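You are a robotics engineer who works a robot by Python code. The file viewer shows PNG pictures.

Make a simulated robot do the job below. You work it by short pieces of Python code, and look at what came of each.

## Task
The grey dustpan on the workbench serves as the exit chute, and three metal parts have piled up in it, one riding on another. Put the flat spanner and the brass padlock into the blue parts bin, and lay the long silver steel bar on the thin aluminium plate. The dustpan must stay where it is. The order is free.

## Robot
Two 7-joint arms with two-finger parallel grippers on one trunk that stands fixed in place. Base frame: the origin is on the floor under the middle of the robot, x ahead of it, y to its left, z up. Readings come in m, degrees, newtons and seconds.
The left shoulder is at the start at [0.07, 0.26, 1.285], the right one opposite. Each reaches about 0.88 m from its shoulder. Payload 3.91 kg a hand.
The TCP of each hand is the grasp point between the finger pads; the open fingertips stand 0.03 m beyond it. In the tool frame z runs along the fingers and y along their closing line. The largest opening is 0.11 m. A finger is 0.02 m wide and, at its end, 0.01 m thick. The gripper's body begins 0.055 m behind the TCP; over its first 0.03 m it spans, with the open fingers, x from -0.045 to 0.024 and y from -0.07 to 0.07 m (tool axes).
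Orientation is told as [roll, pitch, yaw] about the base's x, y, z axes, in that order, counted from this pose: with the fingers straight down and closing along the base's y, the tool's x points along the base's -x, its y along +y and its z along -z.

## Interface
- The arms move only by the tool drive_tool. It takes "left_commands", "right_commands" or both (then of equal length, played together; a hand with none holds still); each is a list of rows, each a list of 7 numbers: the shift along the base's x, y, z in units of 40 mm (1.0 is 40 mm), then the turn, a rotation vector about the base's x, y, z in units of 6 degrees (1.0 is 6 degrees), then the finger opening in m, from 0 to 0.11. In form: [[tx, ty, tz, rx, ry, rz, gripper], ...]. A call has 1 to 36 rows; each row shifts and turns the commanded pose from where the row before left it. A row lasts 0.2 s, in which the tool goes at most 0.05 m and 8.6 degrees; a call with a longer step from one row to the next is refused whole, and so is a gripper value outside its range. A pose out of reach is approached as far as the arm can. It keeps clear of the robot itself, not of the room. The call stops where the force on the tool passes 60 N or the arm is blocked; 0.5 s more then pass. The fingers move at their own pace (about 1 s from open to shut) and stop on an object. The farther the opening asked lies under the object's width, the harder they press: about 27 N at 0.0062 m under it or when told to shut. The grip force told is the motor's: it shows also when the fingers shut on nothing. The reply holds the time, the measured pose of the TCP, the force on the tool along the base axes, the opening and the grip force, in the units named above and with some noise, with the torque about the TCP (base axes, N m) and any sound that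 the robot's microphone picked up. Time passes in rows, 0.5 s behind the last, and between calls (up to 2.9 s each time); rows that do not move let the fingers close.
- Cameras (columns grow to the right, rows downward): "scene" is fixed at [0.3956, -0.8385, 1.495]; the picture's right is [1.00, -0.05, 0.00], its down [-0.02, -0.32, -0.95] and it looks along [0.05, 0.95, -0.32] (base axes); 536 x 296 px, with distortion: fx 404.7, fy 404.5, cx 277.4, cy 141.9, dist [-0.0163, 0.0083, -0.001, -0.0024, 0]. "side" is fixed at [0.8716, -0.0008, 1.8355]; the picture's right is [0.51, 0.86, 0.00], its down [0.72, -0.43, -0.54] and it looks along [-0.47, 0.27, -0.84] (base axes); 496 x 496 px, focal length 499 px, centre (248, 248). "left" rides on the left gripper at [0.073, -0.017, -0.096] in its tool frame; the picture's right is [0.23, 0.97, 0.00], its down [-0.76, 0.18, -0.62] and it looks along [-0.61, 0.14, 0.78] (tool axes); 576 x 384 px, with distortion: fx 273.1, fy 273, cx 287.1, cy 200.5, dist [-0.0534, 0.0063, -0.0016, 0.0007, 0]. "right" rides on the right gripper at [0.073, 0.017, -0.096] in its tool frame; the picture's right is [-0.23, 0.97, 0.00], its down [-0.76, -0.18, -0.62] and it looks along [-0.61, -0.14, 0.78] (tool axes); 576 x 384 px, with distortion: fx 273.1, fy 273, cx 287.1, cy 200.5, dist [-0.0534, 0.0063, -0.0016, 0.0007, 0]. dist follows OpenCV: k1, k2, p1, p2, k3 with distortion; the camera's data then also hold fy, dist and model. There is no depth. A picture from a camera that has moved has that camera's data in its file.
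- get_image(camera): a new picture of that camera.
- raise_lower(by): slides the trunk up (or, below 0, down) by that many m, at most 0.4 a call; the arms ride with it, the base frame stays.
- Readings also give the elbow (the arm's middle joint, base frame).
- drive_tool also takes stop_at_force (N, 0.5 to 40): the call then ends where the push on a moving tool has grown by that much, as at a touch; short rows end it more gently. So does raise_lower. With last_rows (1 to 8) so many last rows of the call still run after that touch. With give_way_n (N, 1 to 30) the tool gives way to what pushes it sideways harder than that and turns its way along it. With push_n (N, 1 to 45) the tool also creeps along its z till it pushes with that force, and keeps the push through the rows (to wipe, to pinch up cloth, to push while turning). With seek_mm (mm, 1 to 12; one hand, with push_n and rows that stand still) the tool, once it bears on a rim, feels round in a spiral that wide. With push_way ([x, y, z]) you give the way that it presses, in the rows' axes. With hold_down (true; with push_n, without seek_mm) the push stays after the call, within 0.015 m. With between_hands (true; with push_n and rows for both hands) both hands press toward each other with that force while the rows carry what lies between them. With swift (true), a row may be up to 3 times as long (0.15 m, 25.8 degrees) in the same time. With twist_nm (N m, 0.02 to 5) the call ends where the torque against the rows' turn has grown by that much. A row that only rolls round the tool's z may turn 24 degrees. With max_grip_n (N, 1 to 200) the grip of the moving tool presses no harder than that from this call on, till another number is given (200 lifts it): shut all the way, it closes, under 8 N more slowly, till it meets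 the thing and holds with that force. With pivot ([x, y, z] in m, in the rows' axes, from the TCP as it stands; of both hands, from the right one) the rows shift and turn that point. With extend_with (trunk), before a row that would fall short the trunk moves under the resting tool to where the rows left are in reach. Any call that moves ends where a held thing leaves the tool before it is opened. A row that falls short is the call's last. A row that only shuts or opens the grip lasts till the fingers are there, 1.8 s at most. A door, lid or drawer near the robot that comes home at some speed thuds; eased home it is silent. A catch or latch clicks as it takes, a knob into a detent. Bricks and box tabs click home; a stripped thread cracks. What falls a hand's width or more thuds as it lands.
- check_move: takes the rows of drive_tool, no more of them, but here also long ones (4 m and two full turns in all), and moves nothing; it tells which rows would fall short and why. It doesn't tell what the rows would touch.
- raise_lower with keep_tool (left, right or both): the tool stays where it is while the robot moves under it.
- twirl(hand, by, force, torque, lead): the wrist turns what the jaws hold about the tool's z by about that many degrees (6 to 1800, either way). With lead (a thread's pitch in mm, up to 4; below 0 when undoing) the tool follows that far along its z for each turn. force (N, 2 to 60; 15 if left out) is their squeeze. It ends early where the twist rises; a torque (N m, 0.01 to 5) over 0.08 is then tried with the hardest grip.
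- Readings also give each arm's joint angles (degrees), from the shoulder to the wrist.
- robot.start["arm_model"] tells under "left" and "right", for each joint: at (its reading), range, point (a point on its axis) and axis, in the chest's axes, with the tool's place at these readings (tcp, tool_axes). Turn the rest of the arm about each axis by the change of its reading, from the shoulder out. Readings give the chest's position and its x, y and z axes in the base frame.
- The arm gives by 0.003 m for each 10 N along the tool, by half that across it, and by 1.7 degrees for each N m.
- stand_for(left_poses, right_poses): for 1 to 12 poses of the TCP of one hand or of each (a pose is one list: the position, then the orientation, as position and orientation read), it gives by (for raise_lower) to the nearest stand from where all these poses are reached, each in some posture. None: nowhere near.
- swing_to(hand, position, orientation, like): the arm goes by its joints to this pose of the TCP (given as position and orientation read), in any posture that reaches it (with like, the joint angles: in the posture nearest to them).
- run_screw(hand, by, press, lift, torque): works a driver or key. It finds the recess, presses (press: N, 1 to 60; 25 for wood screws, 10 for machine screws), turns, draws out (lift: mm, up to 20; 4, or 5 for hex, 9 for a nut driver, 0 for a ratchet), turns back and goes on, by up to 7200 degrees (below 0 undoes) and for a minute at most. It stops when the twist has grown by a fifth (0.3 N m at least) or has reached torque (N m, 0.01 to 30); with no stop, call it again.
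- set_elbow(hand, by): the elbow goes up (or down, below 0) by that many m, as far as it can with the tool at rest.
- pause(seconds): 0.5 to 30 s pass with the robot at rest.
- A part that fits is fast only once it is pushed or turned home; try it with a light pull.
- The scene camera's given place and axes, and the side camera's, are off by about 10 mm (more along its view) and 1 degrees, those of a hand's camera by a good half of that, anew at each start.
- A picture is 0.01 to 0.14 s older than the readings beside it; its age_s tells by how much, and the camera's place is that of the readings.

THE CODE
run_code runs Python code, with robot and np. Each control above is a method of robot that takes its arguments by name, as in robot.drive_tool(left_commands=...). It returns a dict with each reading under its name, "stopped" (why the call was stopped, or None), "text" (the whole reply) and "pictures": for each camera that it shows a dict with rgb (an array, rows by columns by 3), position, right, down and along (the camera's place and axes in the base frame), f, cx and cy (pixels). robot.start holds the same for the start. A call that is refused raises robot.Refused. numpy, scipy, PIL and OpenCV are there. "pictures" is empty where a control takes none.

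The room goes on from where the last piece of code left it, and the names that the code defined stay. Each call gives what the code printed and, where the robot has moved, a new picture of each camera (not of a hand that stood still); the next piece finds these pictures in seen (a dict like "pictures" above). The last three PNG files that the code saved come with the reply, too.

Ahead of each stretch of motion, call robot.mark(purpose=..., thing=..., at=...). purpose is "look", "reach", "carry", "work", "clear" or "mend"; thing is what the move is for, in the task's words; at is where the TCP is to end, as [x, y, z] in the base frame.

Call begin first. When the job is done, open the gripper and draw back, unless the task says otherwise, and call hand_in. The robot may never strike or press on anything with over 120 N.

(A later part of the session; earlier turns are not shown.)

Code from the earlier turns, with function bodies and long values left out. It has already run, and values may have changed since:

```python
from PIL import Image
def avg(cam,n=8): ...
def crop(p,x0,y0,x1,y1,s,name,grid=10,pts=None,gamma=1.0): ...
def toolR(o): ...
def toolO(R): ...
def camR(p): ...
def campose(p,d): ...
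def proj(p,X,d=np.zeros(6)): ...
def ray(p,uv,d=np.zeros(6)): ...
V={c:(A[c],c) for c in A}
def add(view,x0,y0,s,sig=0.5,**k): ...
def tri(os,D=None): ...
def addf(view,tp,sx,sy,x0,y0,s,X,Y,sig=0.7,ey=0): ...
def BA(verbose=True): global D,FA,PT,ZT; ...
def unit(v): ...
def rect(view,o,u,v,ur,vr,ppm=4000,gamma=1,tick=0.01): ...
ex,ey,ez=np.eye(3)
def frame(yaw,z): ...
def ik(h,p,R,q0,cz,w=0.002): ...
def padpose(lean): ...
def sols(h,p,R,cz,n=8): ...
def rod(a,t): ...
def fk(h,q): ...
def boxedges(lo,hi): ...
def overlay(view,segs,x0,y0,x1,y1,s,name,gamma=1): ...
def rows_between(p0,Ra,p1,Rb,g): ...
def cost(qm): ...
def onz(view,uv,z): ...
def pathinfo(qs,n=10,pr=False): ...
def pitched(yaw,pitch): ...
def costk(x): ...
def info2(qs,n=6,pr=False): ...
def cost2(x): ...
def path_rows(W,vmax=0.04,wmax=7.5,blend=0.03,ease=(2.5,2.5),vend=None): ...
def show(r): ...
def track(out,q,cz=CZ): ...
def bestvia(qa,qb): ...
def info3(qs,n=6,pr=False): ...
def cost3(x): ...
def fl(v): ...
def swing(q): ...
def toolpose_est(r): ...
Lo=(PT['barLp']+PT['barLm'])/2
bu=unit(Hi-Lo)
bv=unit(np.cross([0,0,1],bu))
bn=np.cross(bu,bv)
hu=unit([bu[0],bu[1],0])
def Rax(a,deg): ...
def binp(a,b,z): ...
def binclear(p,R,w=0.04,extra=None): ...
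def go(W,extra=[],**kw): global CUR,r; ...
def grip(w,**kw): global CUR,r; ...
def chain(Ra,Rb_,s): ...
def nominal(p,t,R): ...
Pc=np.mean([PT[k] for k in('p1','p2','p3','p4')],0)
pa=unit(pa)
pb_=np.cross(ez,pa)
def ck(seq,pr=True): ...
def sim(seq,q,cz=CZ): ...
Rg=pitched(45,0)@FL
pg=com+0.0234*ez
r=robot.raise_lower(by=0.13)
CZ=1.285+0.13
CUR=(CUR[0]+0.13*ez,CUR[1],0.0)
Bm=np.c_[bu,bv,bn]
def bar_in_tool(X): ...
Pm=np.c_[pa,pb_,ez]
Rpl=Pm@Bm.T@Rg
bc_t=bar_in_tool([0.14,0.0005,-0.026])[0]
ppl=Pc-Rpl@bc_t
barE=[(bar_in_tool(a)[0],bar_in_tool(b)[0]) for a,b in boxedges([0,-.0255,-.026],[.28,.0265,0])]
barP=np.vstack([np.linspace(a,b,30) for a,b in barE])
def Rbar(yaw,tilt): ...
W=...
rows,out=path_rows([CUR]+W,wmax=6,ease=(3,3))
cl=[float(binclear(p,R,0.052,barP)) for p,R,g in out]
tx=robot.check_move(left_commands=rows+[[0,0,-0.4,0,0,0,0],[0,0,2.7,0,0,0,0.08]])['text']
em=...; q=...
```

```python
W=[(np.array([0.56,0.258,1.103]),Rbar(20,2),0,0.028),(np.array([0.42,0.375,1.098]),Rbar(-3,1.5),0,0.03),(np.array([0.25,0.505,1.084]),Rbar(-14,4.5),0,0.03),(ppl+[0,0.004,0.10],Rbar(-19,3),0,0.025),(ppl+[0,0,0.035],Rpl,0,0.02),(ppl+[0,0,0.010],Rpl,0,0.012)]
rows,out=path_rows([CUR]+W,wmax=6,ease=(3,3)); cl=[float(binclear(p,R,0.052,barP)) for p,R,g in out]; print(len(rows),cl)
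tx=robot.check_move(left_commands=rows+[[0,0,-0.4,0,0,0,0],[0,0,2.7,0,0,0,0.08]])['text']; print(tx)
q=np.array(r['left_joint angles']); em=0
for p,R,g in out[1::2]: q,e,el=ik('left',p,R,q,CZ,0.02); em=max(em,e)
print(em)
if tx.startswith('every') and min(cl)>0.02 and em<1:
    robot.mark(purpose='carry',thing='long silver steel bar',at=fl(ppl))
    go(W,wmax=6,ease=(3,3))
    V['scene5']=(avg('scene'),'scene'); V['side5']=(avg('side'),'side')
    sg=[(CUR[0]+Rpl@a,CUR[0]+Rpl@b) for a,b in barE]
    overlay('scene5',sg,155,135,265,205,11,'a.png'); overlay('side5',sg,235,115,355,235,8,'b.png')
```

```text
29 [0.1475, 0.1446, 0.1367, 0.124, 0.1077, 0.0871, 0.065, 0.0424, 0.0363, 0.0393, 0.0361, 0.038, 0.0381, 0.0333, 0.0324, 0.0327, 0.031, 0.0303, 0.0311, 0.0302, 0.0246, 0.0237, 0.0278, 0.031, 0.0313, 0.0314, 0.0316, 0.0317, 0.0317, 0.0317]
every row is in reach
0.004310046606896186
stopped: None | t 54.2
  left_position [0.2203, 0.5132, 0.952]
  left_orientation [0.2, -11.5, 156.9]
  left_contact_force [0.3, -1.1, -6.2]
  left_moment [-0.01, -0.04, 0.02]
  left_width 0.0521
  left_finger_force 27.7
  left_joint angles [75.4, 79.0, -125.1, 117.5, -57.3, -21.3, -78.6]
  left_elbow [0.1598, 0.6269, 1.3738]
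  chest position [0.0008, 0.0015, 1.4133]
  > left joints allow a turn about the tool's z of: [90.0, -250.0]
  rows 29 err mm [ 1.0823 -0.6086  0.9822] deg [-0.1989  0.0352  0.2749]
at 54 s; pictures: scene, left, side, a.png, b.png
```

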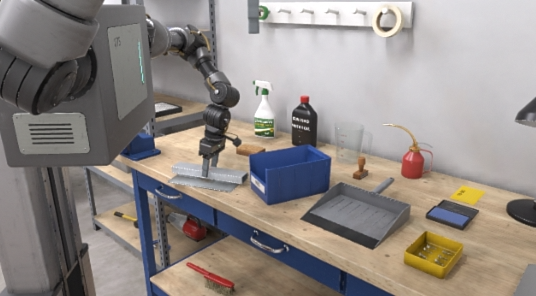

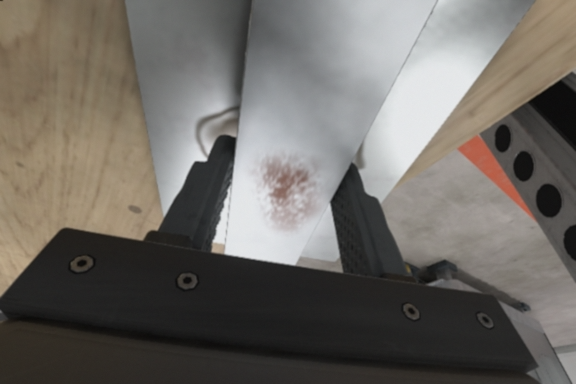

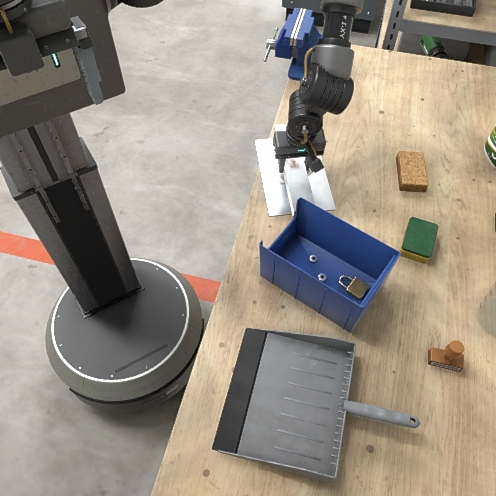

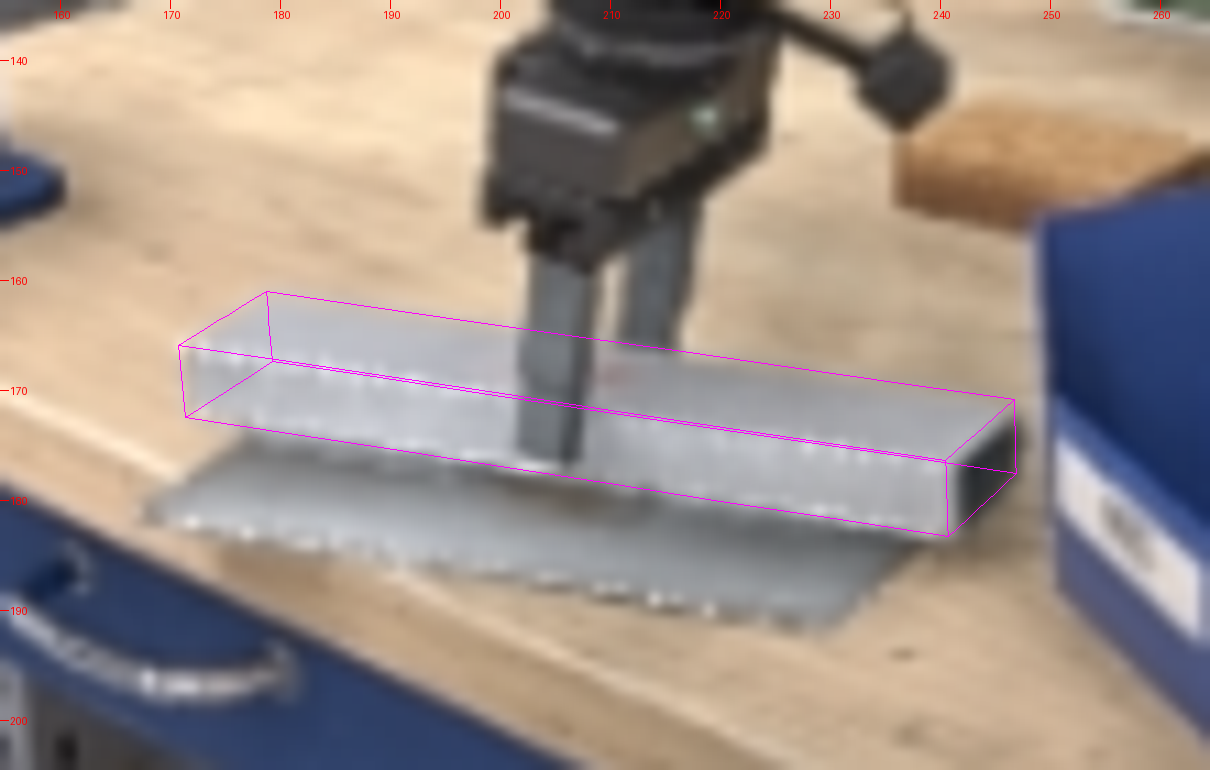

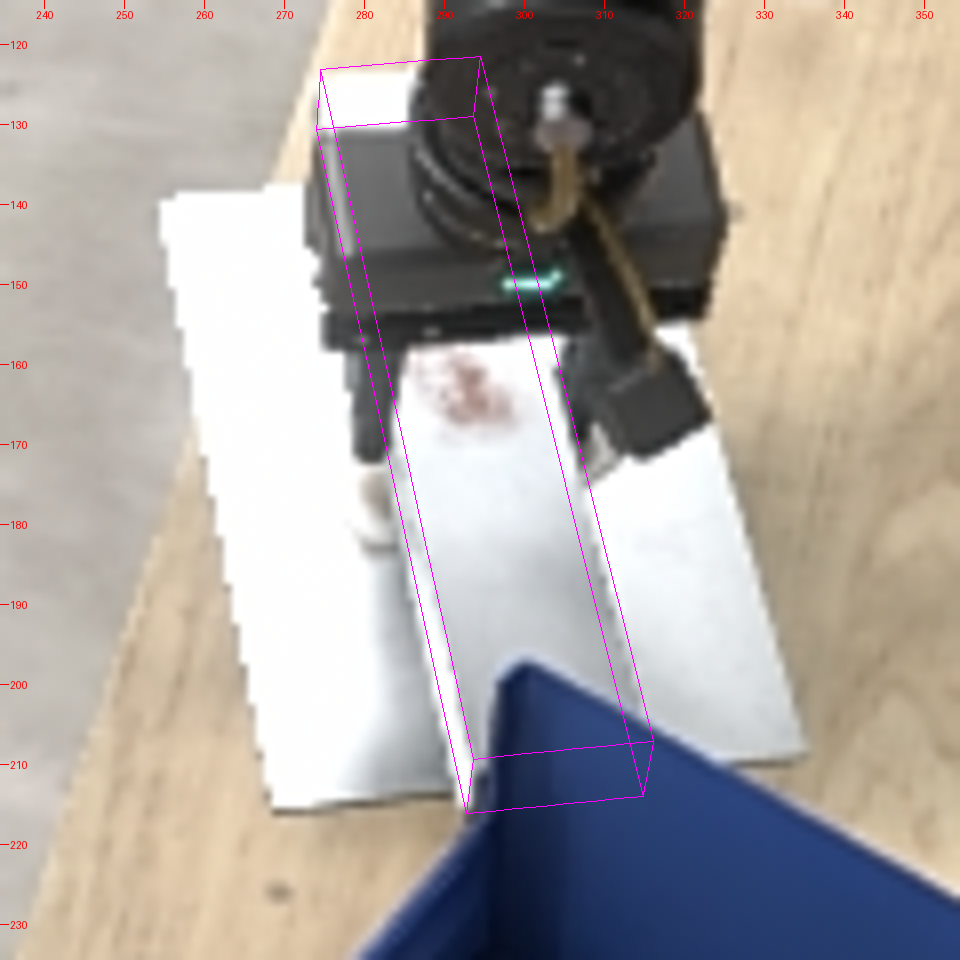

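```python
rows=[[0,0,-s/0.04,0,0,0,0] for s in [0.0025,0.0025,0.002]+[0.0012]*7]
r=robot.drive_tool(left_commands=rows,stop_at_force=5.0); show(r); print(np.array(r['left_position'])-ppl)
```

```text
stopped: stopped in row 9 (left hand): the force on the tool changed by as much as was asked; the commanded pose now lies on the row's line, as far along as the tool got | t 56.4
  left_position [0.2229, 0.5138, 0.9428]
  left_orientation [0.1, -11.3, 156.9]
  left_contact_force [0.0, 0.0, -5.6]
  left_moment [-0.01, -0.16, 0.03]
  left_width 0.0521
  left_finger_force 26.8
  left_joint angles [73.8, 78.1, -125.2, 115.9, -55.1, -21.4, -79.7]
  left_elbow [0.164, 0.6251, 1.3673]
  chest position [0.0008, 0.0016, 1.4133]
  > left joints allow a turn about the tool's z of: [90.0, -250.0]
  > stopped in row 9 (left hand): the force on the tool changed by as much as was asked; the commanded pose now lies on the row's line, as far along as the tool got
[ 0.0037 -0.      0.0018]
at 56 s; pictures: scene, left, side
```

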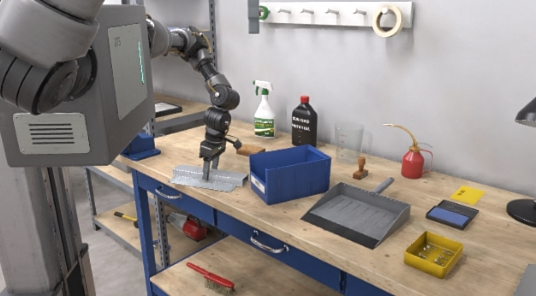

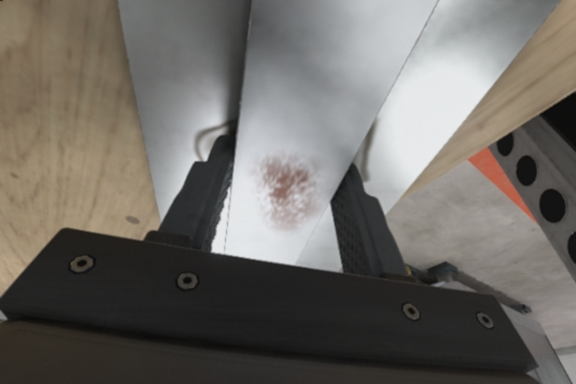

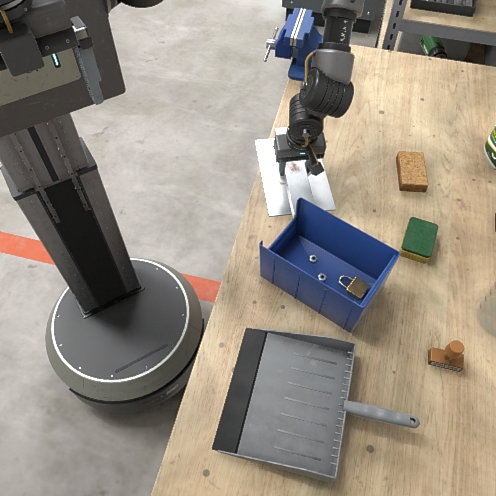

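```python
p1=ppl+[0.002,0,-0.0003]; pend=p1+[0.025,-0.01,0.13]
rows2,out=path_rows([(p1,Rpl,0.085),(p1+[0.003,-0.001,0.03],Rpl,0.085,0.02),(pend,Rpl,0.085,0.03)])
rows=[[0,0,-0.0012/0.04,0,0,0,0.0],[0,0,0,0,0,0,0.085]]+rows2
tx=robot.check_move(left_commands=rows)['text']; cl=min(binclear(p,R,g) for p,R,g in out); print(tx,cl)
if tx.startswith('every') and cl>0.02:
    robot.mark(purpose='clear',thing='long silver steel bar',at=fl(pend))
    r=robot.drive_tool(left_commands=rows); show(r)
    V['sideF']=(avg('side'),'side'); V['sceneF']=(avg('scene'),'scene'); V['rightF']=(avg('right'),'right')
    Image.fromarray(np.hstack([rect(v,np.array([0,0,ZT]),ex,ey,(0,0.9),(-0.02,0.75),ppm=850,tick=0.1,gamma=1.5) for v in ('side','sideF')])).save('a.png')
    crop(V['rightF'][0],410,0,560,135,8,'b.png',gamma=0.8)
    overlay('sceneF',[],150,115,340,215,7,'c.png')
```

```text
every row is in reach 0.0562
stopped: None | t 59.3
  left_position [0.2448, 0.5021, 1.071]
  left_orientation [0.0, -11.3, 156.4]
  left_contact_force [0.8, 0.1, 0.9]
  left_moment [0.01, -0.01, -0.01]
  left_width 0.0849
  left_finger_force 0.1
  left_joint angles [98.7, 84.8, -120.5, 131.3, -83.5, -9.4, -67.1]
  left_elbow [0.1327, 0.6325, 1.4077]
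  chest position [0.0006, 0.0012, 1.4133]
  > left joints allow a turn about the tool's z of: [100.0, -230.0]
at 59 s; pictures: scene, left, side, a.png, b.png, c.png
```

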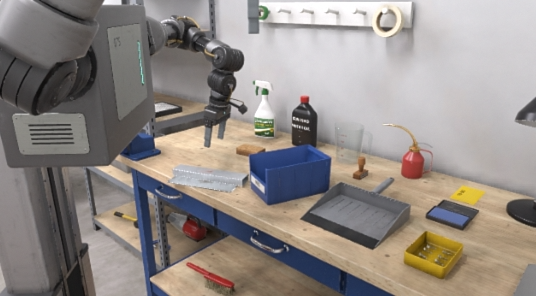

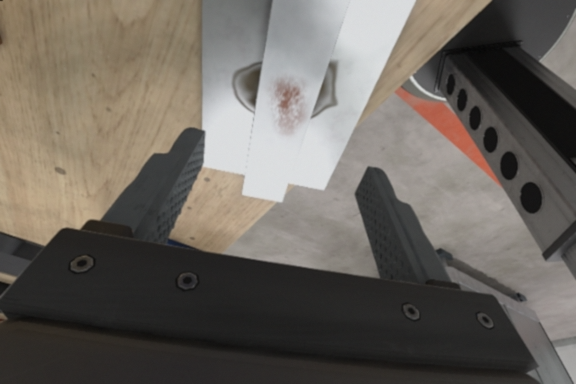

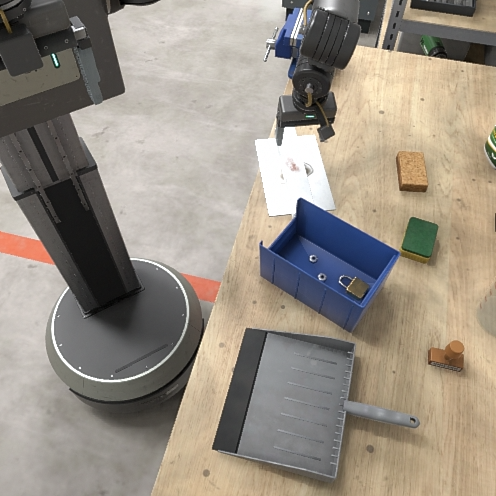

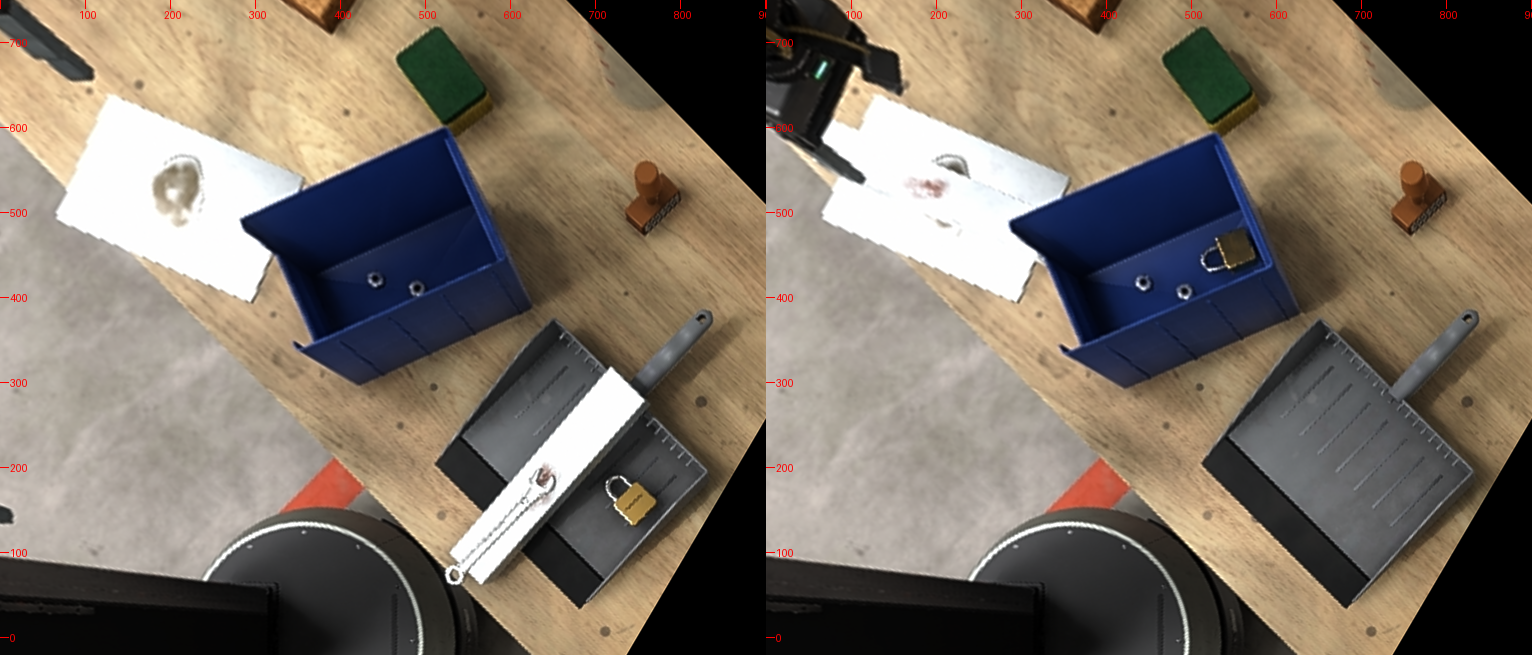

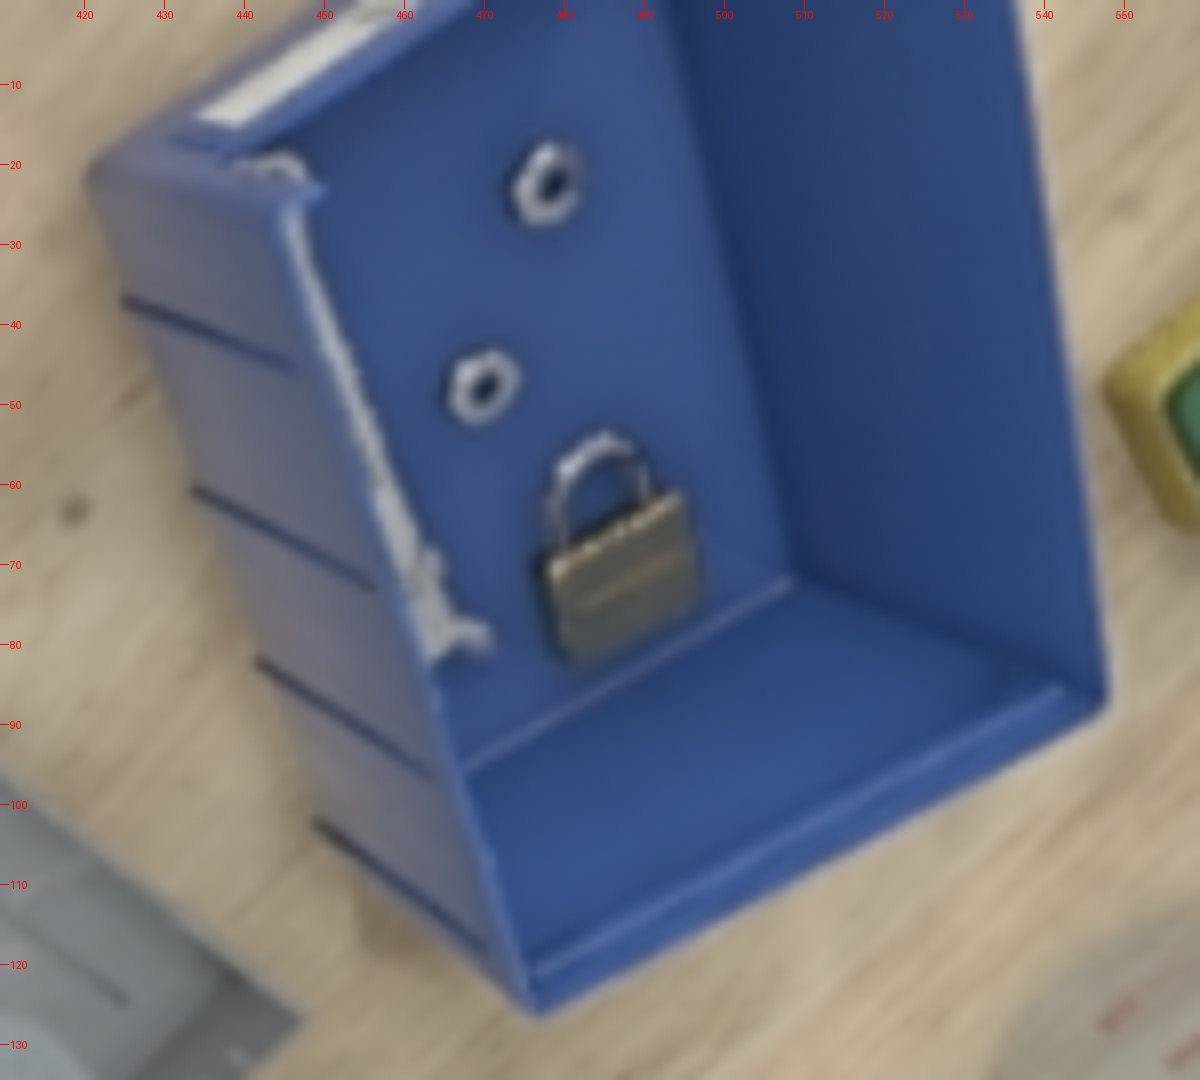

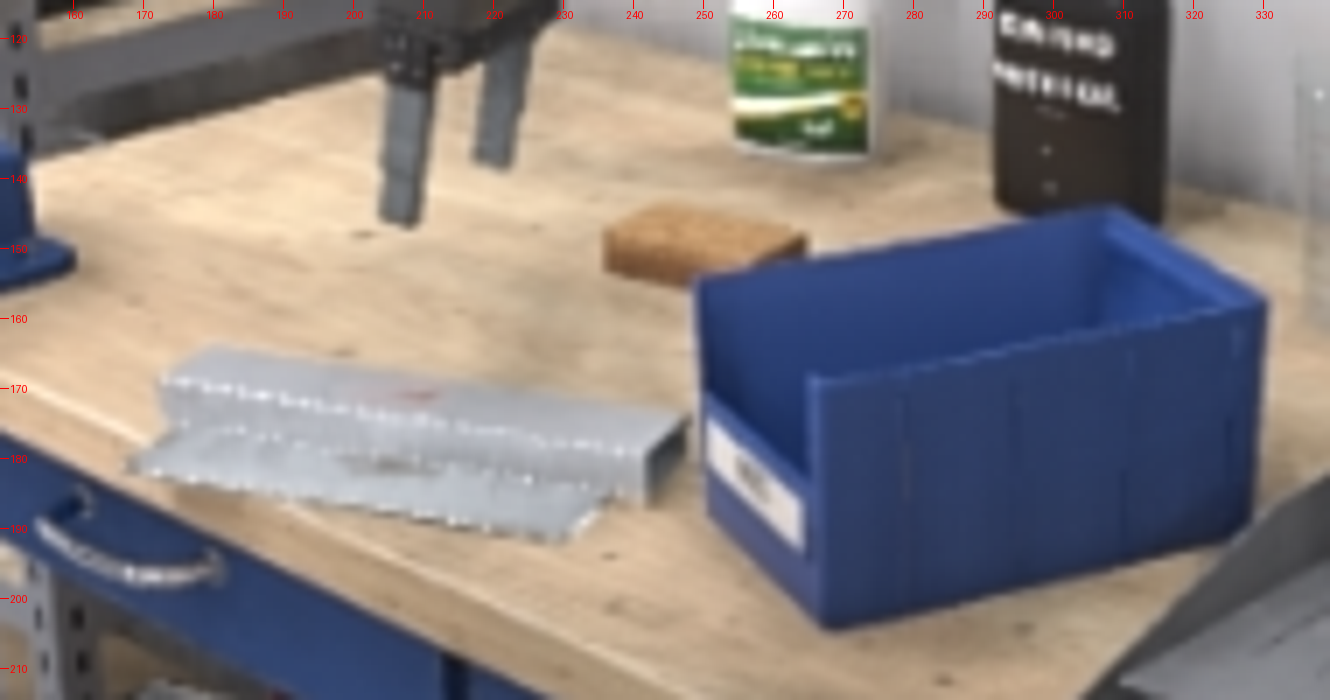

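```python
V['rightF']=(avg('right',12),'right')
crop(V['rightF'][0],210,170,350,275,9,'a.png')
crop(V['sceneF'][0],470,240,536,296,14,'b.png')
c=onz('rightF',(268,242),ZT); print(c)
Image.fromarray(rect('rightF',c,hu,bv,(-0.2,0.2),(-0.18,0.18),ppm=2500,tick=0.05)).save('c.png')
```

```text
[ 1.0119 -0.2072  0.8979]
at 59 s; pictures: a.png, b.png, c.png
```

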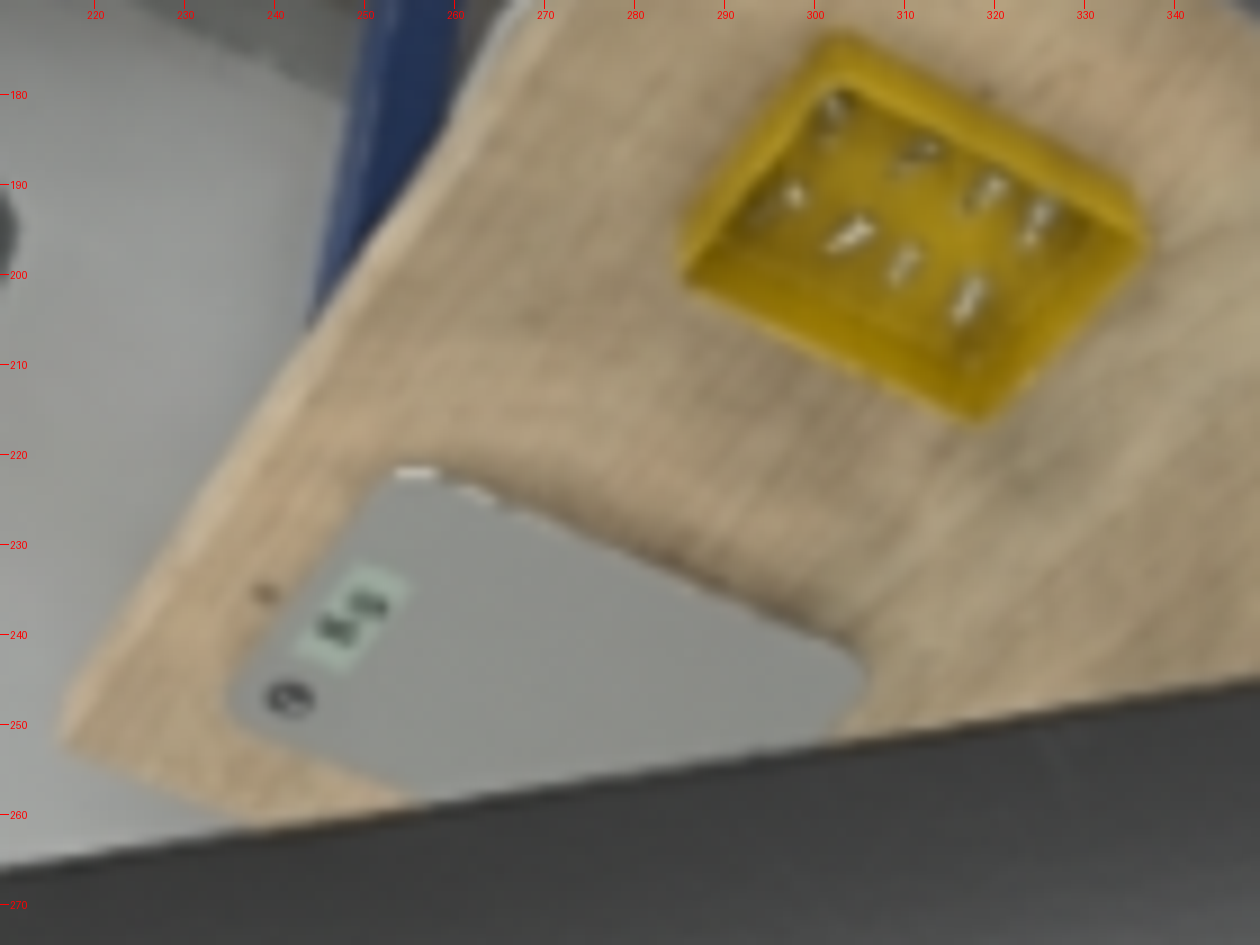

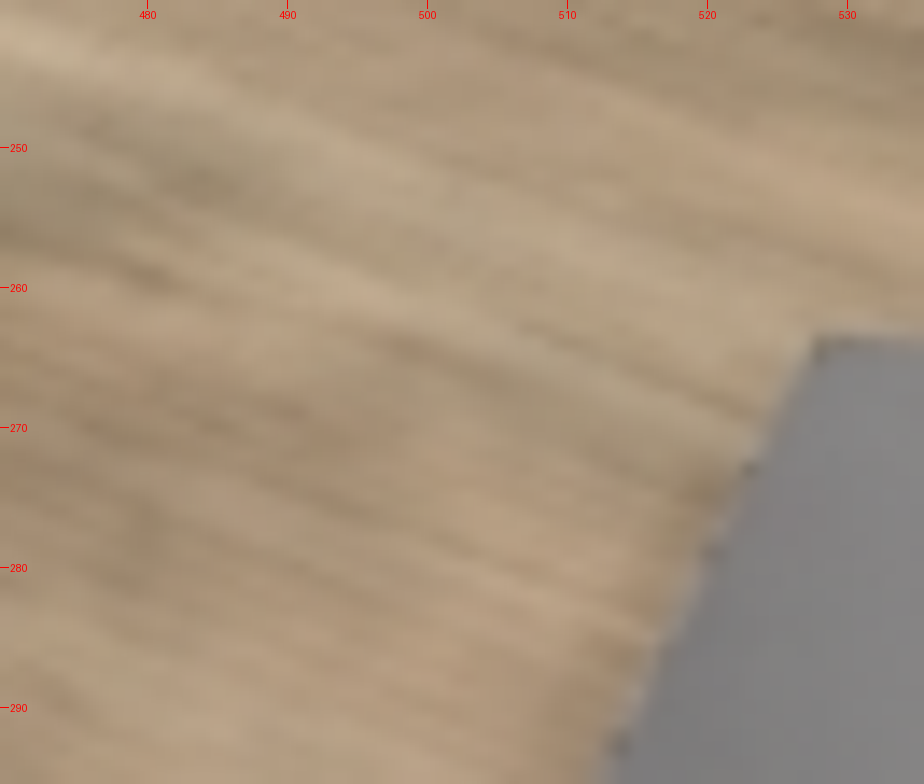

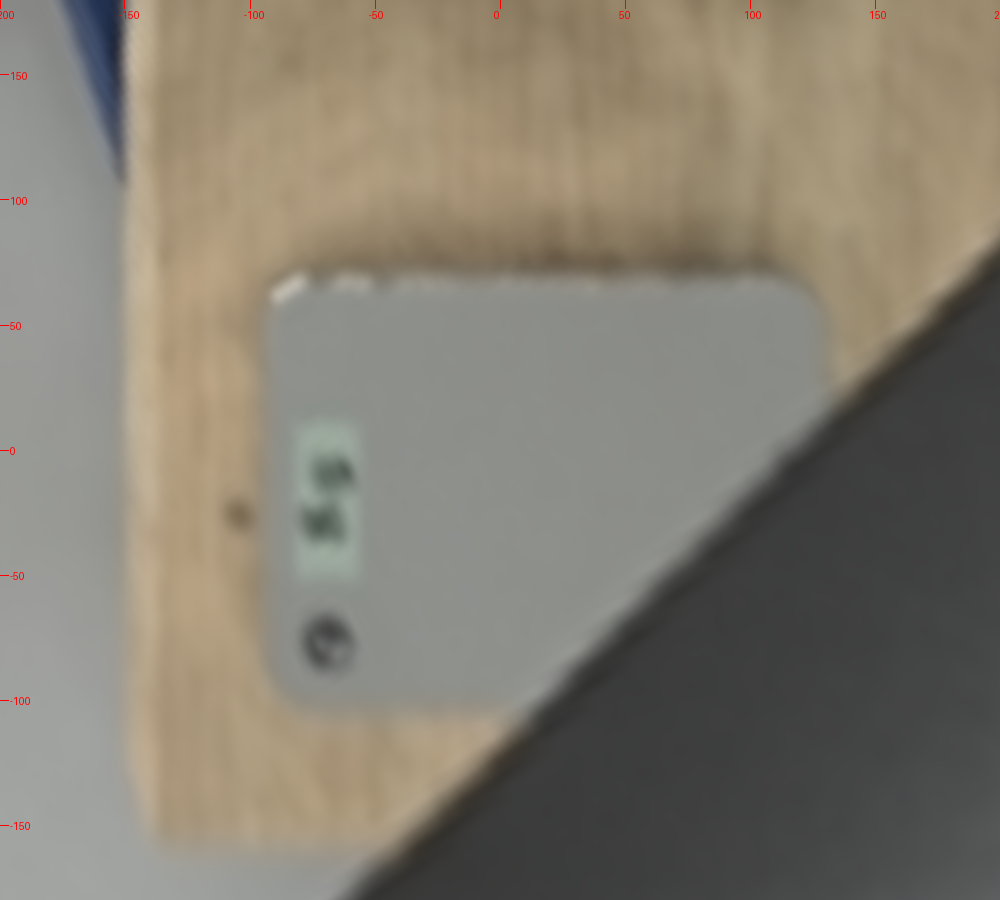

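Request:
hand_in()

```text
Handed in.
```

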